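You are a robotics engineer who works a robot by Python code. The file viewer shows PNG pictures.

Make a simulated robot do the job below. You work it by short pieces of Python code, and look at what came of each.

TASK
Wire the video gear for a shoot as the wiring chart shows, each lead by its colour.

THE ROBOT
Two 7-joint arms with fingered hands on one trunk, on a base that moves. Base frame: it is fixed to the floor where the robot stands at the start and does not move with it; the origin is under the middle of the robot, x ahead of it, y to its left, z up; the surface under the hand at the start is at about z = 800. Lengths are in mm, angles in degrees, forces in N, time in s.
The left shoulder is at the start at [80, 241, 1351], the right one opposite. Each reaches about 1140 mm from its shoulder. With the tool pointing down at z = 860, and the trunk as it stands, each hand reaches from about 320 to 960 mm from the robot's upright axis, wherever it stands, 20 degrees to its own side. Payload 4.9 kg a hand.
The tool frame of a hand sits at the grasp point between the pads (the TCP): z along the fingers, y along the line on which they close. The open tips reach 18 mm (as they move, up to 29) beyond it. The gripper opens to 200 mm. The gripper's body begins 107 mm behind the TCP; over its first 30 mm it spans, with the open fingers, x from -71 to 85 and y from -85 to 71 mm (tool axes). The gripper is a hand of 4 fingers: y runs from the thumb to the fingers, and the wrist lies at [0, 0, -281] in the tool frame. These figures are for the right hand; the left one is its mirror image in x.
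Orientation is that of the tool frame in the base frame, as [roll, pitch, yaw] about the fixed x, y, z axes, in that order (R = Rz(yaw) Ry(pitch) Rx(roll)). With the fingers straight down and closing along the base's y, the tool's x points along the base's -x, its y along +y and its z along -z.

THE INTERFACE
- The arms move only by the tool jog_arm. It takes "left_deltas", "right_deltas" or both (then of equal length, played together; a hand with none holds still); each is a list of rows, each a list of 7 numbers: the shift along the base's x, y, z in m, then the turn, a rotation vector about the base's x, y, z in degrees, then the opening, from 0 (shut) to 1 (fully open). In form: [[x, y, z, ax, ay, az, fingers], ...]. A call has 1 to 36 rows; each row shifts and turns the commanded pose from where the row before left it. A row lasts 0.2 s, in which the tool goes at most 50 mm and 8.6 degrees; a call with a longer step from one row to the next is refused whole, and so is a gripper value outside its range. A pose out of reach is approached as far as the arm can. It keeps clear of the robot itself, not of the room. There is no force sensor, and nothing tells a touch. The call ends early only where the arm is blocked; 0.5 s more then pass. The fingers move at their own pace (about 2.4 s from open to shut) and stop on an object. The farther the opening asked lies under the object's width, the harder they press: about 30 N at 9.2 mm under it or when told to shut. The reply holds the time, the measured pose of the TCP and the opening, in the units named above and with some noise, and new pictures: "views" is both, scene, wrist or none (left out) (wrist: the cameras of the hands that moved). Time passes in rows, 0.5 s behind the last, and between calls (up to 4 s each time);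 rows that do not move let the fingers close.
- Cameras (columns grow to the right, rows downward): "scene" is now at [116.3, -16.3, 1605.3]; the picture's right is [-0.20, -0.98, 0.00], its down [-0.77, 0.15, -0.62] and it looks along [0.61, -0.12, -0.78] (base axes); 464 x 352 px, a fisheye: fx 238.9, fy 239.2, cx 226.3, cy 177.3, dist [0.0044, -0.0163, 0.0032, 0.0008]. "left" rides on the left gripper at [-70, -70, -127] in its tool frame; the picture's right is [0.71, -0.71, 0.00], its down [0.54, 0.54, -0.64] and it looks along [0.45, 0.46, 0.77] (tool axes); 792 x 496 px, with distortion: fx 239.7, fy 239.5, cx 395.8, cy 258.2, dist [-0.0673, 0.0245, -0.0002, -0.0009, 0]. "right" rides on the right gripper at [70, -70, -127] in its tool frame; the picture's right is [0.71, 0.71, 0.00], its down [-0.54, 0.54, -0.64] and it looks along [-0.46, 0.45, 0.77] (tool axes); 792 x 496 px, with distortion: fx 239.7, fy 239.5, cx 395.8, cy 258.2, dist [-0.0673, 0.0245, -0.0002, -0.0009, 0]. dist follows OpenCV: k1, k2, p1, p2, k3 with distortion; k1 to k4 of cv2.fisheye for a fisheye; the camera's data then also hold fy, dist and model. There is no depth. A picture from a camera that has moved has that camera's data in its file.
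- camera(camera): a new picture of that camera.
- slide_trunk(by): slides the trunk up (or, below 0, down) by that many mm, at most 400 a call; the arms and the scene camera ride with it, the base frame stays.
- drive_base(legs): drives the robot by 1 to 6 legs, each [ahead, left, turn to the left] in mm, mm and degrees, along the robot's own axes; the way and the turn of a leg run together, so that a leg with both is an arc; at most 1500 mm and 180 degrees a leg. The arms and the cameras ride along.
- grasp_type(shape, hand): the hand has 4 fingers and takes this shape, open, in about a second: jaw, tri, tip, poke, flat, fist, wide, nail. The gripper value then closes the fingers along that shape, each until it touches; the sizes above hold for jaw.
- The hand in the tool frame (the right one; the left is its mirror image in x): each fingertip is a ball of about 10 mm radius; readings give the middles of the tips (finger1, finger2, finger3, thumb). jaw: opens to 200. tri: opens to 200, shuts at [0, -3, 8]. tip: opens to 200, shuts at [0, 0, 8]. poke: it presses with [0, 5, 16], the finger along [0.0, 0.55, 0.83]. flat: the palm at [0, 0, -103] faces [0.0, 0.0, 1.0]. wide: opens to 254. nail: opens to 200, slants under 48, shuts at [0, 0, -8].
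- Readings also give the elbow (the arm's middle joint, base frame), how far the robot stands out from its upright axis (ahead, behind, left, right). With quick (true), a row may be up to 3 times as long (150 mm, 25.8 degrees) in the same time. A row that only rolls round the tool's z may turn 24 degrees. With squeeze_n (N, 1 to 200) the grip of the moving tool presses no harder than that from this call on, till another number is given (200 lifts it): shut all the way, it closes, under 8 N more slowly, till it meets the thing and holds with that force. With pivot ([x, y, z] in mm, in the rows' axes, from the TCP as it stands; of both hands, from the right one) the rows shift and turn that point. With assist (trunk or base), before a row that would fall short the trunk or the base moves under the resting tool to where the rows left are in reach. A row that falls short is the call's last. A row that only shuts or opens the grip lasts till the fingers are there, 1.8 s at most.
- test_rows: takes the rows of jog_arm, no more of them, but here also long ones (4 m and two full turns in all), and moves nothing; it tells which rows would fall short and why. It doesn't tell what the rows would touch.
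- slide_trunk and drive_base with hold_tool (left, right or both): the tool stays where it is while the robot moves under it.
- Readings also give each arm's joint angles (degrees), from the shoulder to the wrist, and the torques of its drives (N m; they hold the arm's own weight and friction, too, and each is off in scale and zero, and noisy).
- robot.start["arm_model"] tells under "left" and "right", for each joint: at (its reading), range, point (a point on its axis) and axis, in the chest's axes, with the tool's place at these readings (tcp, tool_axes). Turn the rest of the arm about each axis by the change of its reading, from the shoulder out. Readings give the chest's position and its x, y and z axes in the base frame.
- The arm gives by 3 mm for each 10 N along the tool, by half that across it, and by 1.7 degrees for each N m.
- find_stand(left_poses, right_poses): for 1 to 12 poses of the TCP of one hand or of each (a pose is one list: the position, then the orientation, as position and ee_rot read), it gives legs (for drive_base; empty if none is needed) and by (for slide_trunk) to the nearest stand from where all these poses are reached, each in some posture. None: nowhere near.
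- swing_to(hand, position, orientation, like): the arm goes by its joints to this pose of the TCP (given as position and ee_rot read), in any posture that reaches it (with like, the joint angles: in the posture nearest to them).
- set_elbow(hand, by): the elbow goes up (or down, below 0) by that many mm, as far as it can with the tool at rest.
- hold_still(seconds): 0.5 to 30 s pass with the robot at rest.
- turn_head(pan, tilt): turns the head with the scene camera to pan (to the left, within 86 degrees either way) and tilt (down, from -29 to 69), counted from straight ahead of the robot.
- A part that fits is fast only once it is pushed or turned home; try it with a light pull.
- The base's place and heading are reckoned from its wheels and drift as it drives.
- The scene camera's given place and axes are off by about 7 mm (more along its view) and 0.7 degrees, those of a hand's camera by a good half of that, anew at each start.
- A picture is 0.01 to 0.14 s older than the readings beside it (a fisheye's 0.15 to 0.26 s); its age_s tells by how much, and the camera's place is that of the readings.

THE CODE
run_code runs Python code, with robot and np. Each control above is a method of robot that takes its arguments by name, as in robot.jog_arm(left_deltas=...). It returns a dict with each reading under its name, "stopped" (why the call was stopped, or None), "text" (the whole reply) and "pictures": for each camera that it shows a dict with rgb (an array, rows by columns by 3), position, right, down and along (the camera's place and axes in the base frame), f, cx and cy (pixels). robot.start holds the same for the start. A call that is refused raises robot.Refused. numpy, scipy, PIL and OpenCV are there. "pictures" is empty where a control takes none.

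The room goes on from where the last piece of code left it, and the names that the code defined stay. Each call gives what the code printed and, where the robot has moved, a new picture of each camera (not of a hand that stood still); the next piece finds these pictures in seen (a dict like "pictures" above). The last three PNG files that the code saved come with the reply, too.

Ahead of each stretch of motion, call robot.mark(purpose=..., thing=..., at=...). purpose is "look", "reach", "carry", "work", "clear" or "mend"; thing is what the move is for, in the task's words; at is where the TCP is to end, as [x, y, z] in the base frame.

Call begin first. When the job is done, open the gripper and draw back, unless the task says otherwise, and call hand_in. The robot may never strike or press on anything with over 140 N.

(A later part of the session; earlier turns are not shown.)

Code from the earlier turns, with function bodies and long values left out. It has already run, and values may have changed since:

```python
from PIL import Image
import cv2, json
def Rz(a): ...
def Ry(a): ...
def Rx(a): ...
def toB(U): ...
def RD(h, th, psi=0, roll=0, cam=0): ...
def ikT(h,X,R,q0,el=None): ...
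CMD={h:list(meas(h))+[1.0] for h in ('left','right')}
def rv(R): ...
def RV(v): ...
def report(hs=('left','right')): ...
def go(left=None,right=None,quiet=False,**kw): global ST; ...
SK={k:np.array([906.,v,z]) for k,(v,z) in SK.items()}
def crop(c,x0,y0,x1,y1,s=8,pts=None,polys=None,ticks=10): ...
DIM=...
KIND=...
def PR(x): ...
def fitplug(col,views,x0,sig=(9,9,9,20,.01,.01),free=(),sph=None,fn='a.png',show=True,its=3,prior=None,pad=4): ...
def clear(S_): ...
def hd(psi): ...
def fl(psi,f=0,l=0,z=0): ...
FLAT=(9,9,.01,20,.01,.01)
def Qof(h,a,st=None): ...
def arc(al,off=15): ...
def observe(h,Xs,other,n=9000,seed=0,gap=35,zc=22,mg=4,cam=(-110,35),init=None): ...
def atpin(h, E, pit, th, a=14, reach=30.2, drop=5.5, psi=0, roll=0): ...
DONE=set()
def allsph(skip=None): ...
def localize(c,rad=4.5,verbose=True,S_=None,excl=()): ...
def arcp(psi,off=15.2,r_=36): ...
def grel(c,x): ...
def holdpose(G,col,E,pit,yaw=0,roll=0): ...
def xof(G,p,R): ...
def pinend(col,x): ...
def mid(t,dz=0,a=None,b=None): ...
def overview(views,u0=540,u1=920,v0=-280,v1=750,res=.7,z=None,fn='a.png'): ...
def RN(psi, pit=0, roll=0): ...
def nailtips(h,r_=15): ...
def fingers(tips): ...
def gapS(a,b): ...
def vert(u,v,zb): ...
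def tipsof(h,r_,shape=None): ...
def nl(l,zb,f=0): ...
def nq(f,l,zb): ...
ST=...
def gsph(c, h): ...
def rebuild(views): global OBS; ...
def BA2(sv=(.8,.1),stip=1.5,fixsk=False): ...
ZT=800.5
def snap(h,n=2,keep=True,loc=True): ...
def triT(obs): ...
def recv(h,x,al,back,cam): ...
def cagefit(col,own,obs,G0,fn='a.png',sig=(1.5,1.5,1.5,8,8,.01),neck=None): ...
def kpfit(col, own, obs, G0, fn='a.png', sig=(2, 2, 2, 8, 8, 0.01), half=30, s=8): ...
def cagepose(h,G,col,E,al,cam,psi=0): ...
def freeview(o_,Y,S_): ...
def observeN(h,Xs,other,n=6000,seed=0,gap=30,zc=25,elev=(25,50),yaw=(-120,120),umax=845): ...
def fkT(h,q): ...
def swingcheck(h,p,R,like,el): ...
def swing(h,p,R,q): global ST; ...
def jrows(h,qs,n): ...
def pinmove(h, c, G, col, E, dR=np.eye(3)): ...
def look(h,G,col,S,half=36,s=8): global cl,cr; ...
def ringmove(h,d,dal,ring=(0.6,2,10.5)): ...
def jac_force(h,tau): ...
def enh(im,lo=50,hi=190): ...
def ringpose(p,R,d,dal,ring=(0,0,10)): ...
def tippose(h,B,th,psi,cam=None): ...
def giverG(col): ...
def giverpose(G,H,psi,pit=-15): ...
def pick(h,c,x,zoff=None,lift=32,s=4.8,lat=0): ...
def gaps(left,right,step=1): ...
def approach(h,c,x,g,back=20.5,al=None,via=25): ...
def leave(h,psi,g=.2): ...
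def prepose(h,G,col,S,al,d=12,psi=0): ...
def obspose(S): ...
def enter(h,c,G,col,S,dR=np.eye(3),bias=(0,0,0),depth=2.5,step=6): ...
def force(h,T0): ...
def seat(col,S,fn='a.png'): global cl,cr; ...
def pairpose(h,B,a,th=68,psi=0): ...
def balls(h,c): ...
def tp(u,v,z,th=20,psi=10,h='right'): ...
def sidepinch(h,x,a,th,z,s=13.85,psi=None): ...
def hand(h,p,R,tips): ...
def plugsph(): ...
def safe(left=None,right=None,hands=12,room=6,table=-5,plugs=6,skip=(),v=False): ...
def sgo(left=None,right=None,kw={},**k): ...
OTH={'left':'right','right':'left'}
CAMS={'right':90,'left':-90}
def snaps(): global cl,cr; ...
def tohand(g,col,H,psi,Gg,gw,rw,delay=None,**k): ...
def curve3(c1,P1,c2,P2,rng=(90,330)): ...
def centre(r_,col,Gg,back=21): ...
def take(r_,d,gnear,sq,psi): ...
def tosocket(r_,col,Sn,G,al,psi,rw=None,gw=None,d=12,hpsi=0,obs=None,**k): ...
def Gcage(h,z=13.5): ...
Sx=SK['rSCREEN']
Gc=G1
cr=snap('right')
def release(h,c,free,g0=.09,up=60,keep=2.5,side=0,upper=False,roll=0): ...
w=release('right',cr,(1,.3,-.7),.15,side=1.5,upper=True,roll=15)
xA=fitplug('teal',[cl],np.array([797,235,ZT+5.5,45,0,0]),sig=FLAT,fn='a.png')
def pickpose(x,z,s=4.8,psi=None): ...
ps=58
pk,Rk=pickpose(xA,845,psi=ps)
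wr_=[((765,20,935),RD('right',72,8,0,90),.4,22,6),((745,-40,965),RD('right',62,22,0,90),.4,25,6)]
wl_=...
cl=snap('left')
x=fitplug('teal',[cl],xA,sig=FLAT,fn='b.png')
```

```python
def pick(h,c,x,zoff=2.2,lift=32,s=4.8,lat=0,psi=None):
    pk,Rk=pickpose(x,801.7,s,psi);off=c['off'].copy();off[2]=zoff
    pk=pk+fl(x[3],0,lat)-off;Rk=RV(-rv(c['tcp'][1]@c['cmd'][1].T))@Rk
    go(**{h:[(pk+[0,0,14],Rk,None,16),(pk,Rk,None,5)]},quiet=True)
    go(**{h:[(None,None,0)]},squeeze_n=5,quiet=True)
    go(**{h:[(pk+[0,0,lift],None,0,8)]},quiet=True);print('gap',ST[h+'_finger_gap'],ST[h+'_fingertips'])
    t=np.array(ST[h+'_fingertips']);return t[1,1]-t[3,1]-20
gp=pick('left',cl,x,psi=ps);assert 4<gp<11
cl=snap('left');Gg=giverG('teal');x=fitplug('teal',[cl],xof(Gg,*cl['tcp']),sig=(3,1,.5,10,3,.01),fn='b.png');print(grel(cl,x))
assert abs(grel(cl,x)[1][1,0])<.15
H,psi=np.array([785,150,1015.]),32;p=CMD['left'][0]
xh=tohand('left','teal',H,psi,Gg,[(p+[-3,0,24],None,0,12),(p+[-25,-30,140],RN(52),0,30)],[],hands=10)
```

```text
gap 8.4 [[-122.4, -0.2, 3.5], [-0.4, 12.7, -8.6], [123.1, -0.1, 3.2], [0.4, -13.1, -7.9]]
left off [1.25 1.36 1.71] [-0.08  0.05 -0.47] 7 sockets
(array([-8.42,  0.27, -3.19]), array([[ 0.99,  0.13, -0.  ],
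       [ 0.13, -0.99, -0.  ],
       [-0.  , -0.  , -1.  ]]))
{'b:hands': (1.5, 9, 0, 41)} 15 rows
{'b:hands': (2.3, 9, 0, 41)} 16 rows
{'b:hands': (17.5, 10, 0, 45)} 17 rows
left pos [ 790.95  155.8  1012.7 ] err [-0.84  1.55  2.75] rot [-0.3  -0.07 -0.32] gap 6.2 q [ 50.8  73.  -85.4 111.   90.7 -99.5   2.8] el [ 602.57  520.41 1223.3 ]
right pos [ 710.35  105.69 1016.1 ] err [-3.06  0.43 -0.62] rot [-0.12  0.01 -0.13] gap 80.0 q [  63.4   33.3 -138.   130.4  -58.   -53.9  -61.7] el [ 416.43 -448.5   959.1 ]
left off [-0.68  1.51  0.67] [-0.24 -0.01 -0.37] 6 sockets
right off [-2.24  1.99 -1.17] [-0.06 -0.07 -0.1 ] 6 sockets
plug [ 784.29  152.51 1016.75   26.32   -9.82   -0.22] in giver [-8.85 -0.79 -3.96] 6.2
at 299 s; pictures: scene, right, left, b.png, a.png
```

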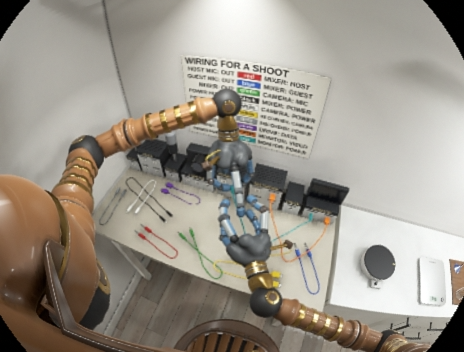

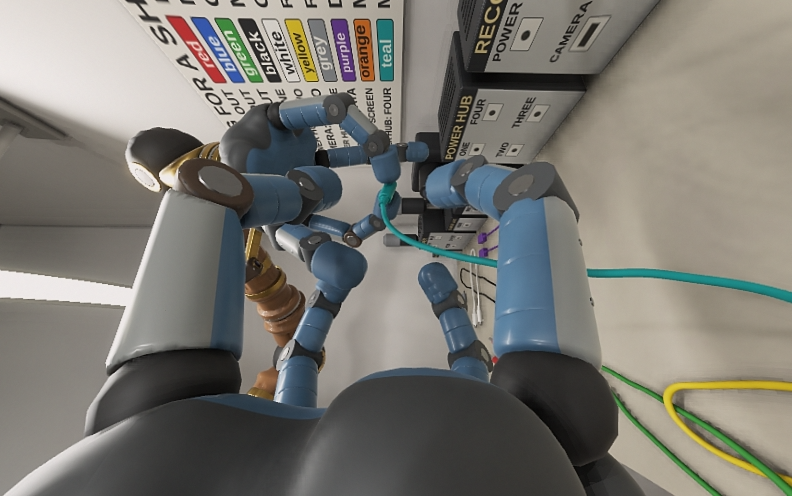

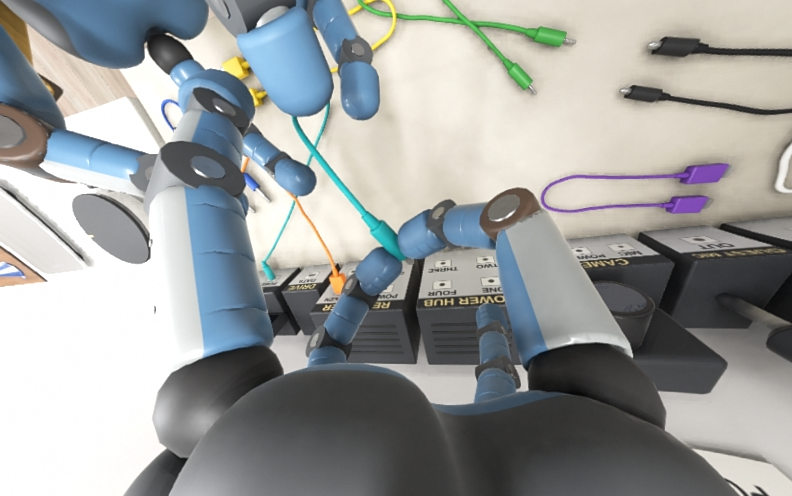

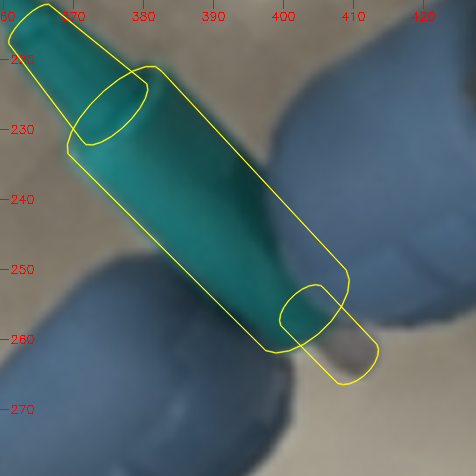

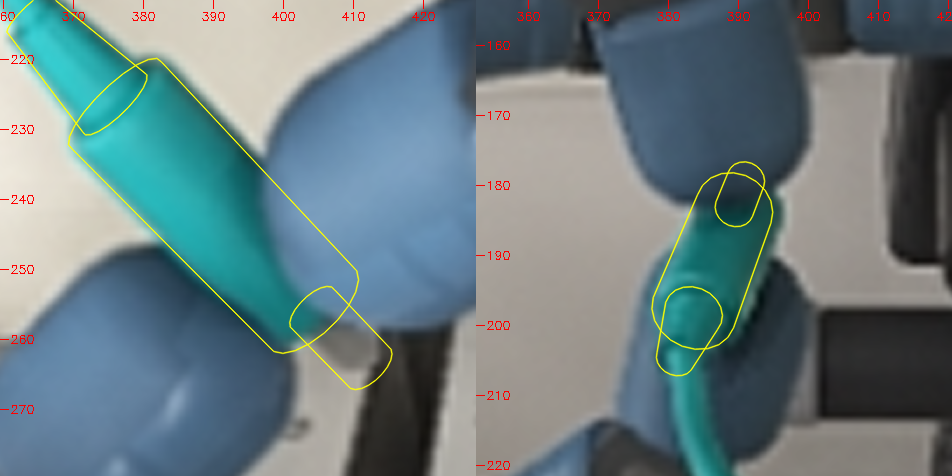

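```python
def cage(r_,col,x,psi,sq,back=20.5,low=0,tol=5.5):
    global Gg
    g=OTH[r_];c={'left':cl,'right':cr};Gg=grel(c[g],x);flat=DIM[KIND[col]]['box'];g1=.17 if flat or KIND[col]=='jack' else .15
    Rr=RD(r_,90,psi,0,CAMS[r_]);pr=x[:3]+PR(x)[:,0]*(13.85-back)-8*Rr[:,2]-c[r_]['off']-Rr[:,2]*1.5
    w=[(pr-28*Rr[:,2]+[0,0,-low],Rr,g1+.13,22),(pr,Rr,g1,10)]
    robot.mark(purpose='reach',thing=col+' plug, from the other hand',at=toB(pr).tolist())
    sgo(**{r_:w},hands=-3,kw=dict(quiet=True));d=centre(r_,col,Gg,back)
    assert np.linalg.norm(d)<tol
    t=take(r_,d,g1-.035,sq,psi);r=np.hypot(t[:,0],t[:,1]);assert np.ptp(r)<6 and r.mean()>(16 if flat else 11.5),r
xh[4]=-12
cage('right','teal',xh,psi,10)
Gc=Gcage('right',14.5);Sx=SK['FOUR']
x=tosocket('right','teal','FOUR',Gc,1,psi,rw=[((785,140,965),RD('right',88,20,0,90),0,20,4)])
T0=np.array(ST['right_joint torques'])
```

```text
{'b:hands': (3.2, 4, 57, 36)} 5 rows
left off [-0.51  1.77  0.56] [-0.25  0.02 -0.36] 5 sockets
right off [ 1.56  0.54 -2.33] [ 0.01 -0.02 -0.1 ] 6 sockets
ring error [-3.12  1.64 -0.67] [[24.3, -0.5, 7.1], [-0.6, 25.3, 5.5], [-23.2, 0.3, 6.9], [0.7, -23.7, 6.9]]
cage [[19.8, 0.6, 7.6], [1.5, 13.0, 10.6], [-10.8, -1.3, 10.0], [-0.2, -16.1, 9.0]]
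Traceback (most recent call last):
  File "code165", line 12, in <module>
    cage('right','teal',xh,psi,10)
    ~~~~^^^^^^^^^^^^^^^^^^^^^^^^^^
  File "code165", line 10, in cage
    t=take(r_,d,g1-.035,sq,psi);r=np.hypot(t[:,0],t[:,1]);assert np.ptp(r)<6 and r.mean()>(16 if flat else 11.5),r
                                                                 ^^^^^^^^^^^^^^^^^^^^^^^^^^^^^^^^^^^^^^^^^^^^^^^
AssertionError: [19.81 13.09 10.88 16.1 ]
at 303 s; pictures: scene, right, a.png
```

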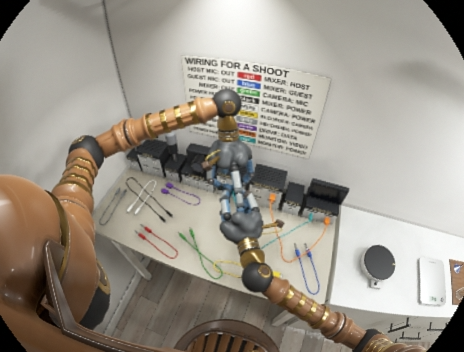

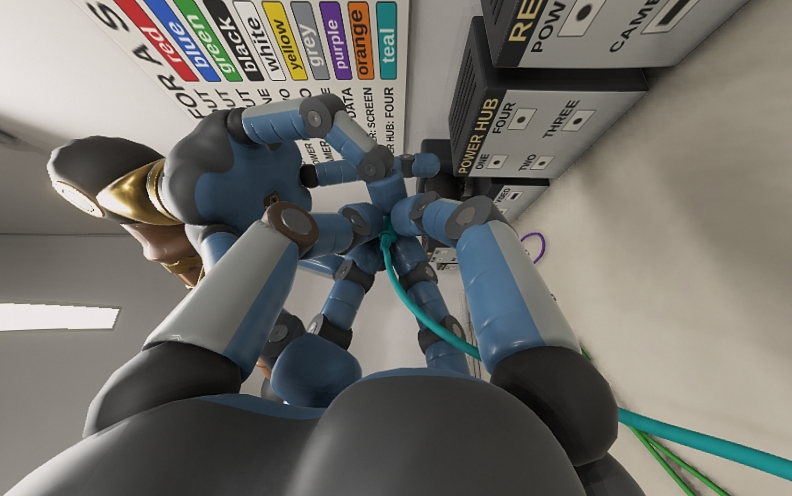

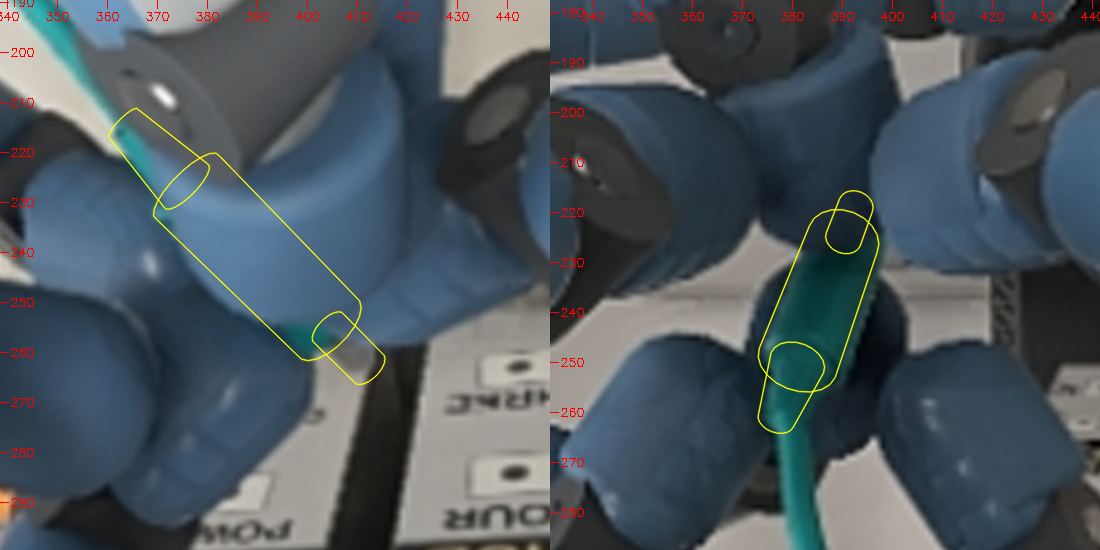

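```python
def Gtips(h,z=14.5):
    t=np.array(ST[h+'_fingertips']);G=Gcage(h,z);return (np.array([(t[0,0]+t[2,0])/2,(t[1,1]+t[3,1])/2,z]),G[1])
Gc=Gcage('right',14.5);Gc[0][:2]=[2.5,-1];Sx=SK['FOUR']
x=tosocket('right','teal','FOUR',Gc,1,psi,rw=[((785,140,965),RD('right',88,20,0,90),0,20,4)])
T0=np.array(ST['right_joint torques'])
```

```text
cage [[18.5, 1.5, 7.1], [0.7, 12.4, 8.6], [-8.2, 0.1, 8.1], [0.4, -12.5, 7.4]]
{} 23 rows
left pos [757.14 372.37 956.2 ] err [-2.04  1.44  0.03] rot [ 0.08 -0.06 -0.1 ] gap 40.0 q [  81.8   79.8 -100.1  125.1   73.1  -81.2 -170.1] el [ 402.78  646.86 1264.4 ]
right pos [855.32 169.96 896.4 ] err [0.27 0.56 0.52] rot [ 0.01  0.06 -0.04] gap 7.6 q [  70.2  -14.2 -115.7   86.7  -98.6  -45.3  -49.8] el [ 290.   -130.73  923.8 ]
left off [-1.39  1.2   0.31] [ 0.12 -0.05 -0.25] 7 sockets
right off [ 0.43  0.59 -1.42] [ 0.13  0.07 -0.04] 5 sockets
plug [869.95 167.51 893.11  -0.04  -1.07   0.13] pin-socket [-11.57   0.56  -1.48]
[[18.3, 0.0, 7.4], [0.7, 12.4, 8.6], [-8.2, 0.1, 8.1], [0.4, -12.5, 7.4]] [2.08, -18.7, -3.83, 15.56, -2.4, 0.35, -0.31]
at 310 s; pictures: scene, right, left, a.png
```

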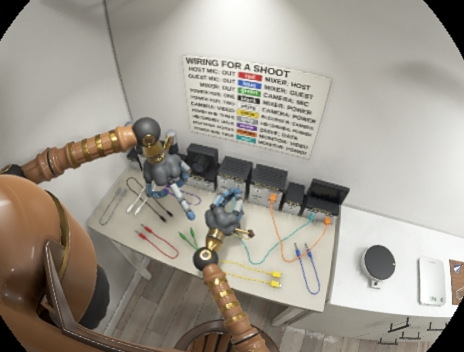

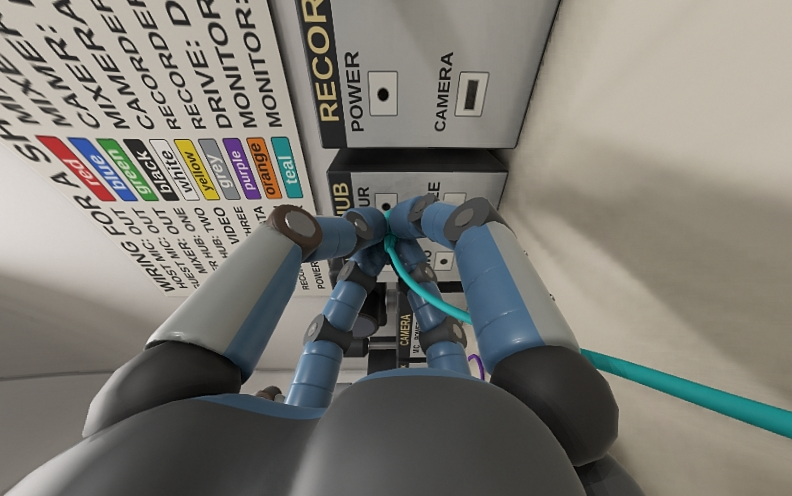

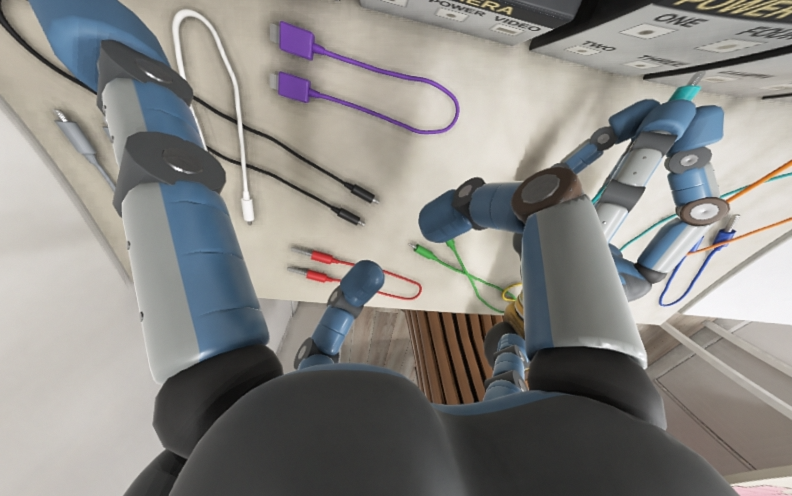

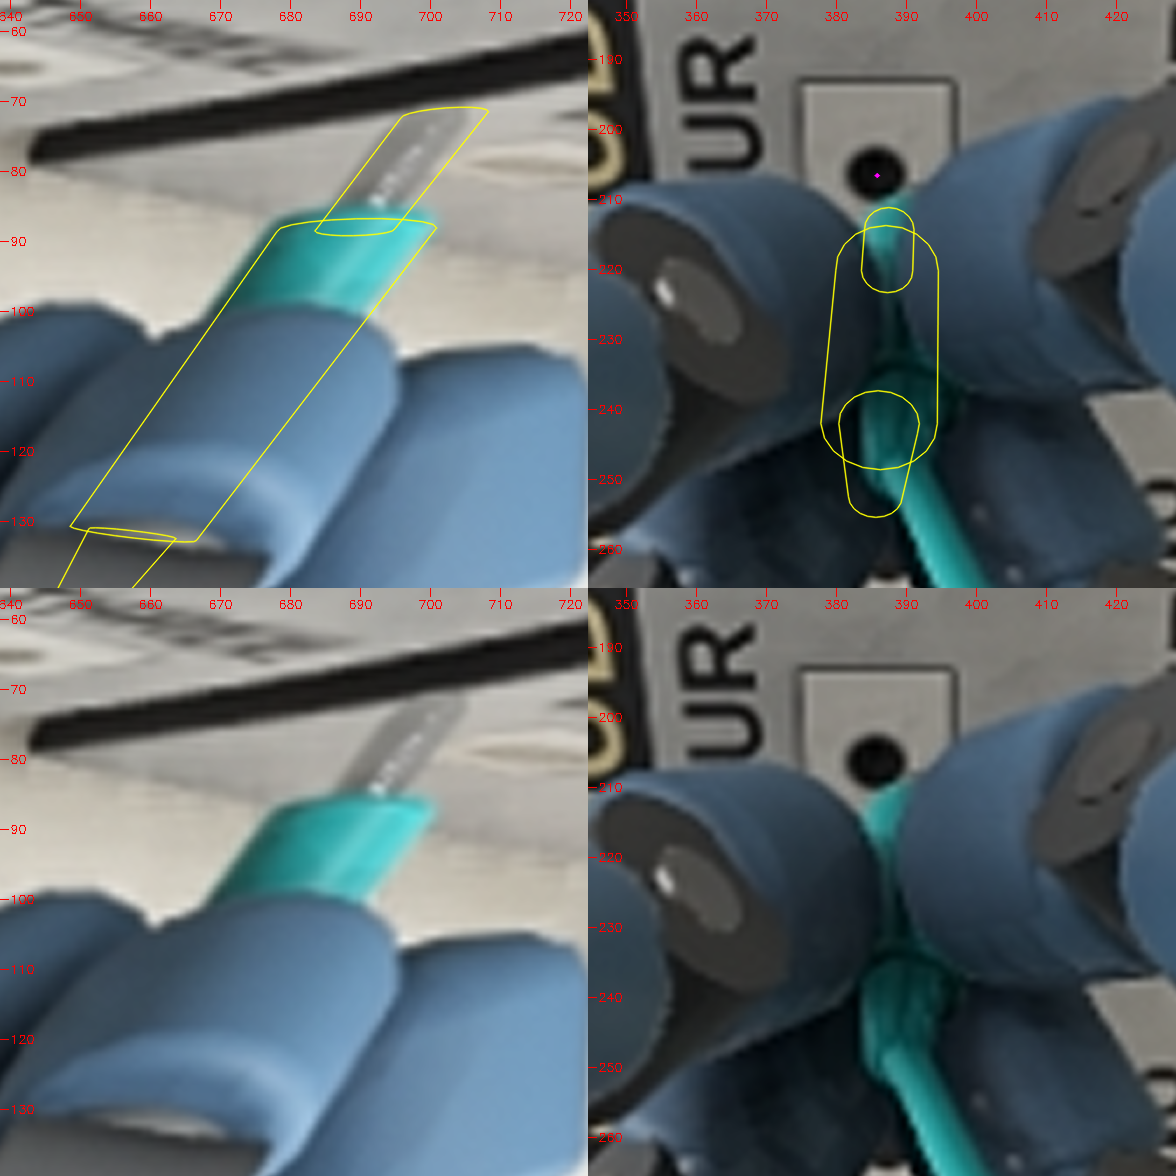

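```python
DIM['dc'].update(tw=4.8,th=4.8)
x1,G1=kpfit('teal',cr,[(cl,8.8,(701.3,72.0),.5),(cl,0,(690,86.8),.6),(cr,-38.7,(387.2,249.3),1.0),(cr,-27.7,(389.5,240),1.0),(cr,0,(391,216.3),1.2)],Gtips('right'),sig=(2,.6,.6,4,4,.01),half=40,s=8)
print(pinend('teal',x1)-Sx)
```

```text
res [ 0.2  -0.45 -0.54  0.38  0.15  0.29 -0.31 -0.23 -0.08  0.07] plug [871.06 165.6  890.94  -2.34  -3.04   0.13] 
 in hand: centre [ 5.38 -0.83 15.65] axis [ 5.26 -0.41 99.86] pin end [ 6.57 -0.93 38.26] | pin at [893.66 164.68 889.74]
[-10.52  -2.25  -4.43]
at 310 s; pictures: a.png
```

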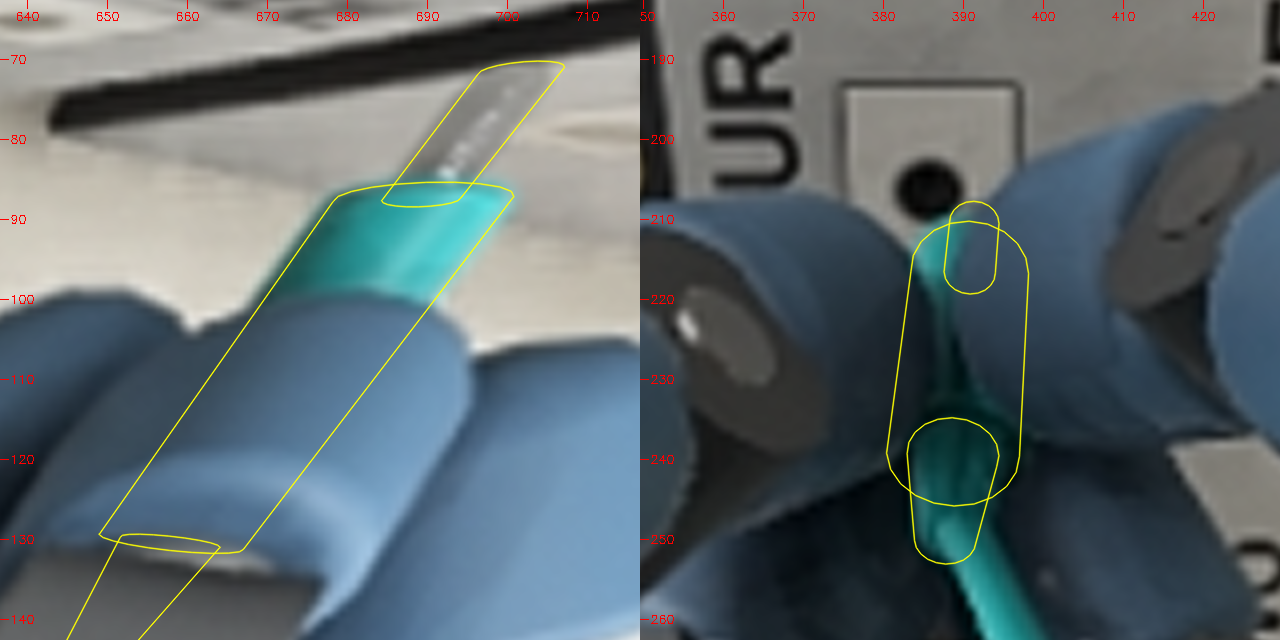

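```python
def fvec(h): return jac_force(h,np.array(ST[h+'_joint torques'])-T0)[0]
def push(h,G,col,S,sq=14,fmax=17,n=4,zbias=0,dR=None,k=1.):
    tl=DIM[KIND[col]]['tl'];c=snap(h);e=pinend(col,xof(G,*c['tcp']))-S
    for i in range(n):
        p,R,g=CMD[h];du=min(max(tl+1-e[0],0)+4,10 if i==0 and tl<10 else 16 if i==0 else 6 if tl<10 else 12)
        go(**{h:[(p+[du,-e[1]*k,(zbias-e[2])*k],R,None,2.6)]},squeeze_n=sq,quiet=True)
        c=snap(h);e0=e;e=pinend(col,xof(G,*c['tcp']))-S;F=fvec(h);print('  pin',e,'force',F.round(1))
        if -F[0]>fmax: break
Gc=G1;free=cr['off'].copy()
robot.mark(purpose='work',thing='teal plug into POWER HUB FOUR',at=toB(CMD['right'][0]+[19,2,4]).tolist())
enter('right',cr,Gc,'teal',Sx,Ry(-2.5)@Rz(2),depth=3.5)
push('right',Gc,'teal',Sx)
x=look('right',Gc,'teal',Sx,half=42,s=7)
```

```text
right off [ 1.03 -0.14 -1.25] [-0.22  0.12  0.01] 4 sockets
before entry [-2.4  -0.72  0.67]
right off [ 0.17  0.98 -1.49] [-0.24  0.19 -0.21] 3 sockets
right off [-2.53  2.05 -1.21] [-0.24  0.17 -0.22] 3 sockets
  pin [9.93 1.06 0.3 ] force [1.2 3.7 0.4]
right off [-5.94  3.07 -0.72] [-0.25  0.14 -0.12] 3 sockets
  pin [10.53  1.08  0.52] force [-10.1  -0.1  -2. ]
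right off [-9.24  4.4  -0.42] [-0.24  0.11 -0.13] 3 sockets
  pin [11.23  1.32  0.32] force [-14.7   0.1   1.8]
right off [-12.24   5.57   0.21] [-0.24  0.17 -0.07] 2 sockets
  pin [12.23  1.21  0.58] force [-16.1   5.1  -2.7]
left off [-3.17  1.19  1.33] [ 0.1  -0.13 -0.23] 5 sockets
right off [-12.23   5.58   0.21] [-0.24  0.17 -0.07] 2 sockets
plug [893.76 168.3  895.01  -0.37  -0.63  -0.22] pin-socket [12.24  1.22  0.59]
[[18.1, 0.5, 7.1], [-0.6, 11.4, 8.1], [-5.6, 0.5, 6.6], [0.2, -10.9, 7.0]] [10.55, -14.93, 5.31, 20.17, -1.85, 0.45, -0.4]
at 315 s; pictures: scene, right, a.png
```

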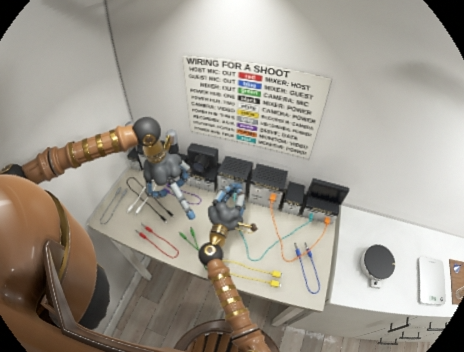

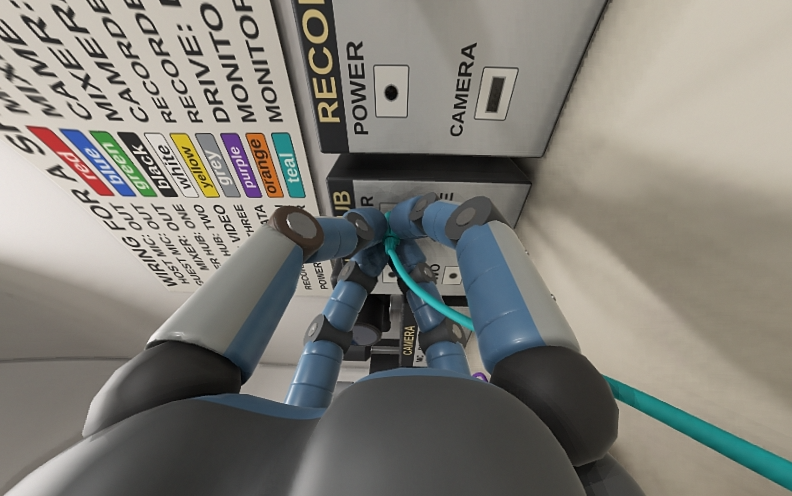

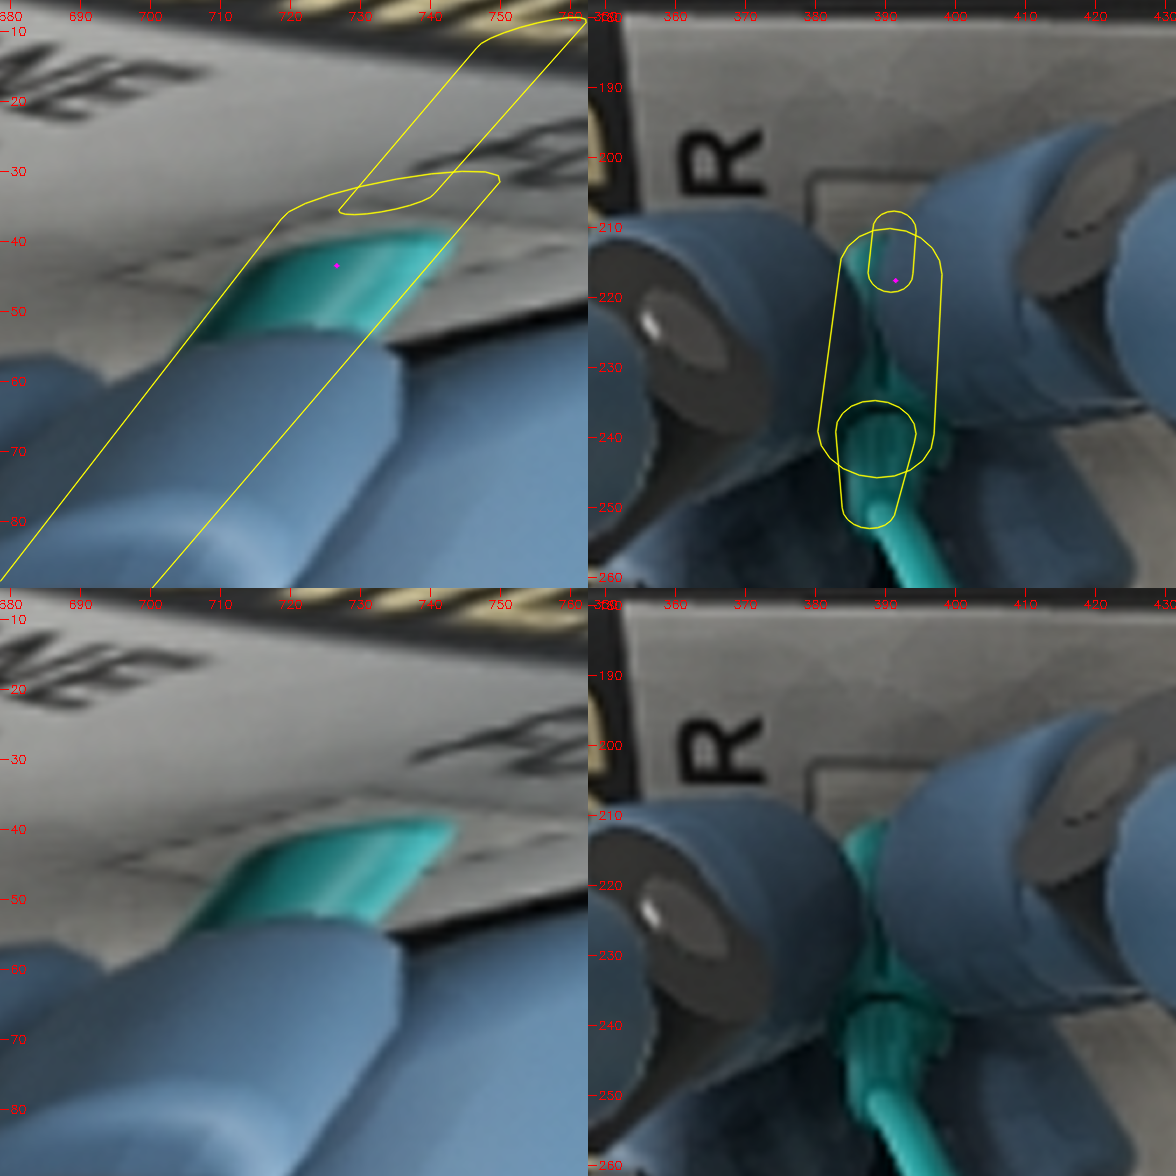

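```python
def push(h,G,col,S,sq=14,omax=4.5,n=3,zbias=0,k=1.):
    tl=DIM[KIND[col]]['tl'];c=snap(h);e=pinend(col,xof(G,*c['tcp']))-S
    for i in range(n):
        p,R,g=CMD[h];du=max(tl+1-e[0],0)+(5 if i==0 else 3)
        go(**{h:[(p+[du,-e[1]*k,(zbias-e[2])*k],R,None,2.6)]},squeeze_n=sq,quiet=True)
        c=snap(h);e=pinend(col,xof(G,*c['tcp']))-S;print('  pin',e,'force',fvec(h).round(1))
        if c['off'][0]<-omax: break
w=release('right',cr,(.5,.6,-1.3),.14,side=-1.5,upper=True)
robot.mark(purpose='clear',thing='teal plug in POWER HUB FOUR',at=toB(w[-1][0]).tolist())
sgo(right=w,kw=dict(squeeze_n=200),room=-3)
DONE.add('FOUR');seat('teal',Sx)
overview([cl,cr],u0=540,u1=920,v0=-130,v1=750,res=.6,fn='b.png');
cs=snap('scene');Image.fromarray(crop(cs,170,170,350,310,6,ticks=20)).save('c.png')
```

```text
{'r:hub': (5.7, 1, 0), 'b:hands': (17.2, 9, 36, 78)} 10 rows
right pos [793.63 172.55 911.9 ] err [ 1.22  0.98 -2.24] rot [-0.14  0.1  -0.  ] gap 80.3 q [  56.9   -6.3 -115.    96.9  -84.   -56.6  -59.3] el [ 288.08 -187.12  907.9 ]
left off [-1.5   0.58  0.55] [ 0.18 -0.06 -0.23] 6 sockets
right off [ 1.34  0.38 -2.88] [-0.06  0.08 -0.14] 6 sockets
at 317 s; pictures: scene, right, a.png, b.png, c.png
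```

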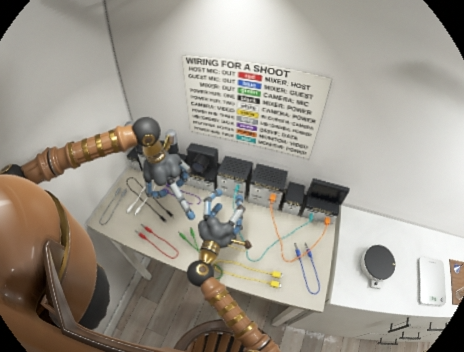

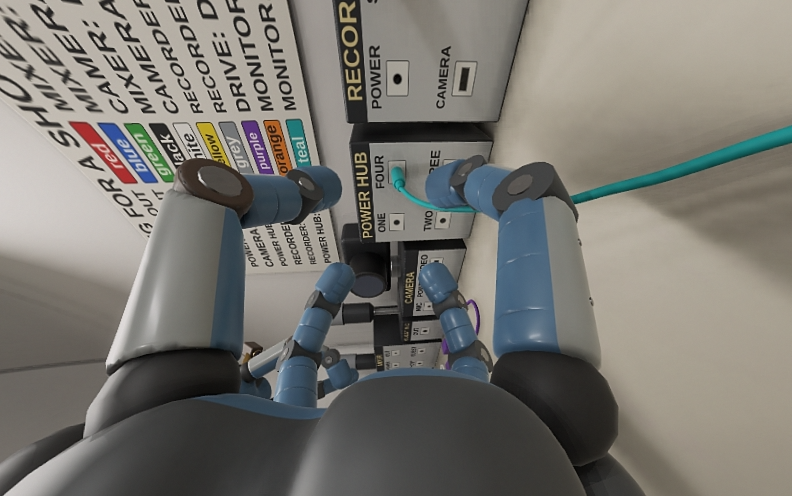

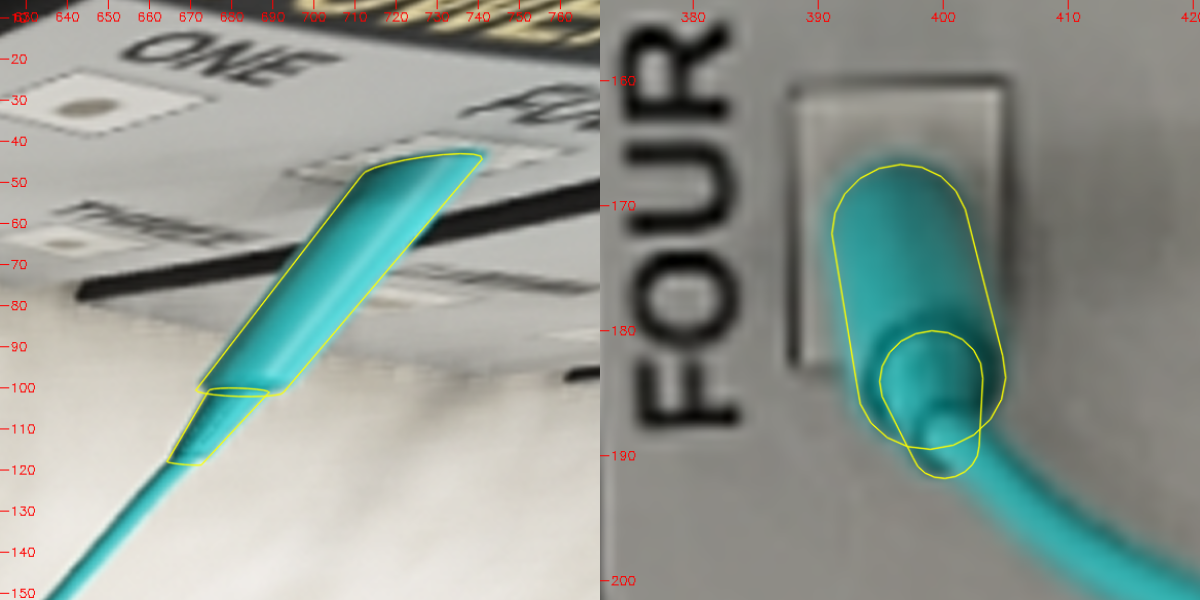

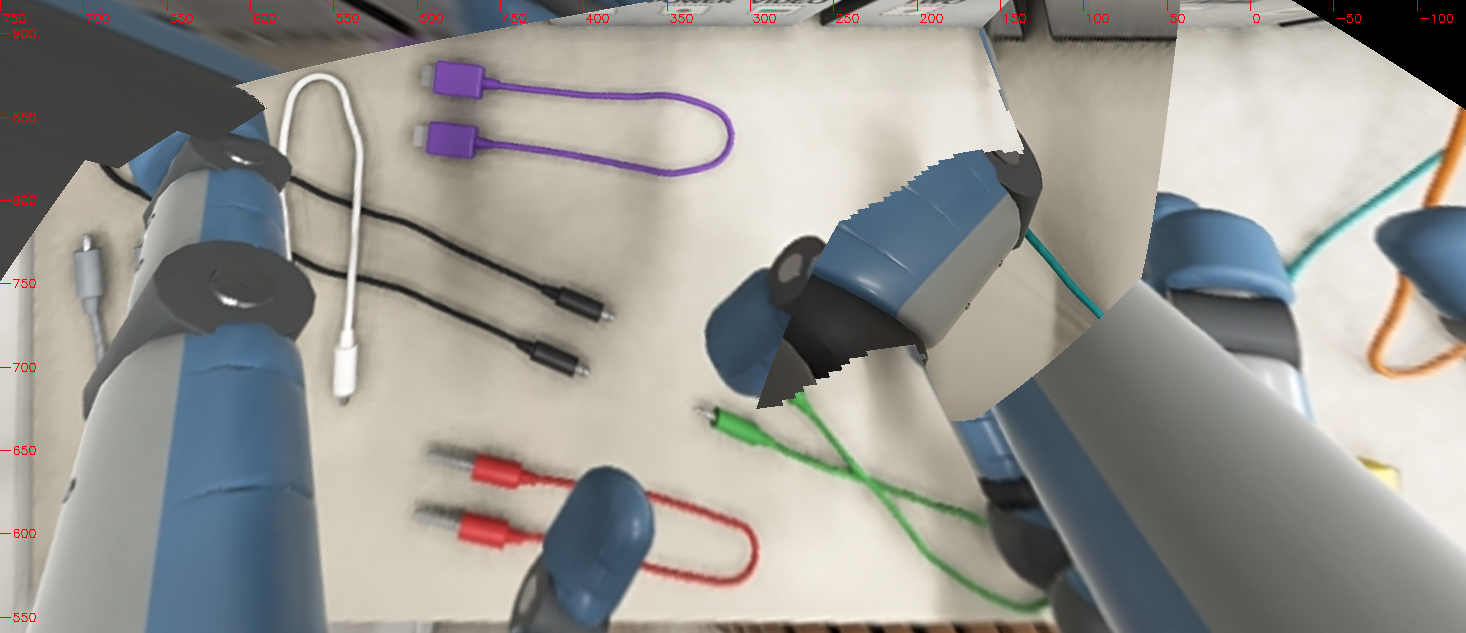

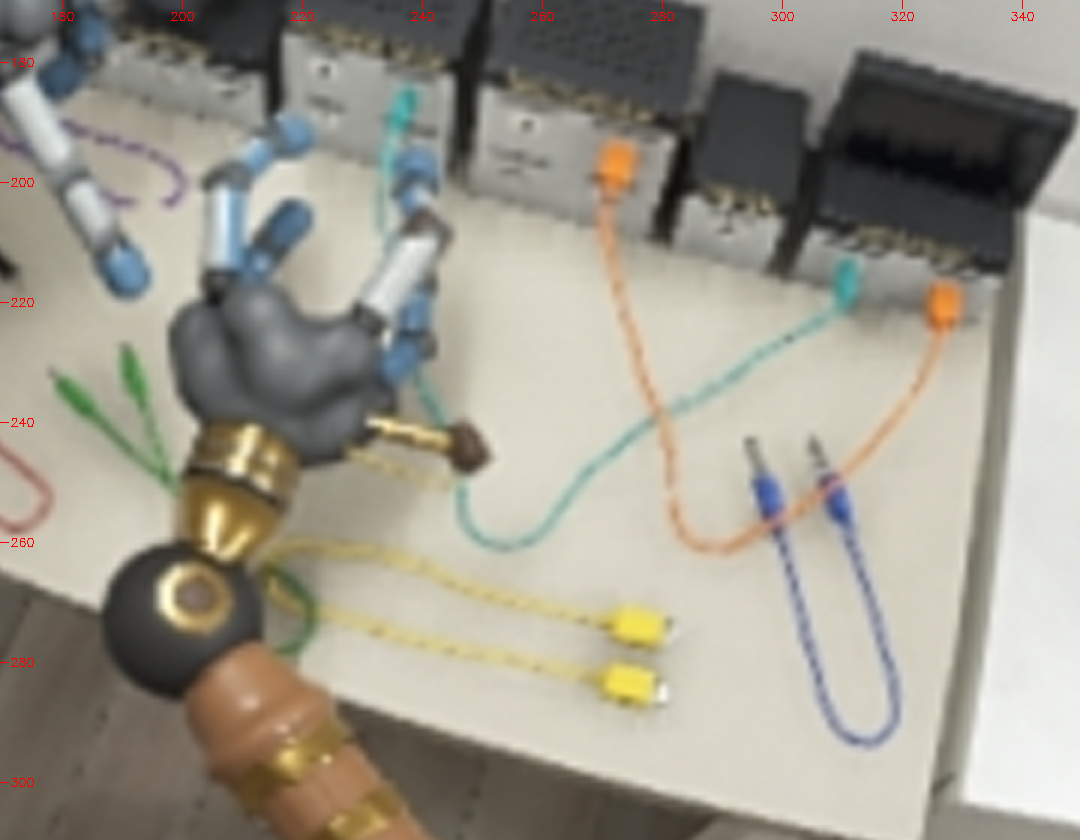

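```python
cs=snap('scene');C=snaps()
Image.fromarray(cv2.resize(cs['rgb'],None,fx=3,fy=3,interpolation=cv2.INTER_CUBIC)).save('s.png')
Image.fromarray(np.vstack([cv2.resize(c['rgb'],None,fx=1.6,fy=1.6,interpolation=cv2.INTER_CUBIC) for c in (cl,cr)])).save('b.png')
overview([cl,cr,cs],fn='a.png');report()
```

```text
left off [-1.5   0.58  0.56] [ 0.18 -0.06 -0.23] 6 sockets
right off [ 1.34  0.37 -2.87] [-0.06  0.08 -0.14] 6 sockets
left pos [757.91 372.25 956.5 ] err [-1.27  1.32  0.33] rot [ 0.08 -0.06 -0.1 ] gap 40.0 q [  81.8   79.9 -100.1  125.1   73.1  -81.2 -170.2] el [ 400.91  646.67 1266.6 ]
right pos [793.63 172.55 911.9 ] err [ 1.22  0.98 -2.24] rot [-0.14  0.1  -0.  ] gap 80.3 q [  56.9   -6.3 -115.    96.9  -84.   -56.6  -59.3] el [ 288.08 -187.12  907.9 ]
at 317 s; pictures: s.png, b.png, a.png
```

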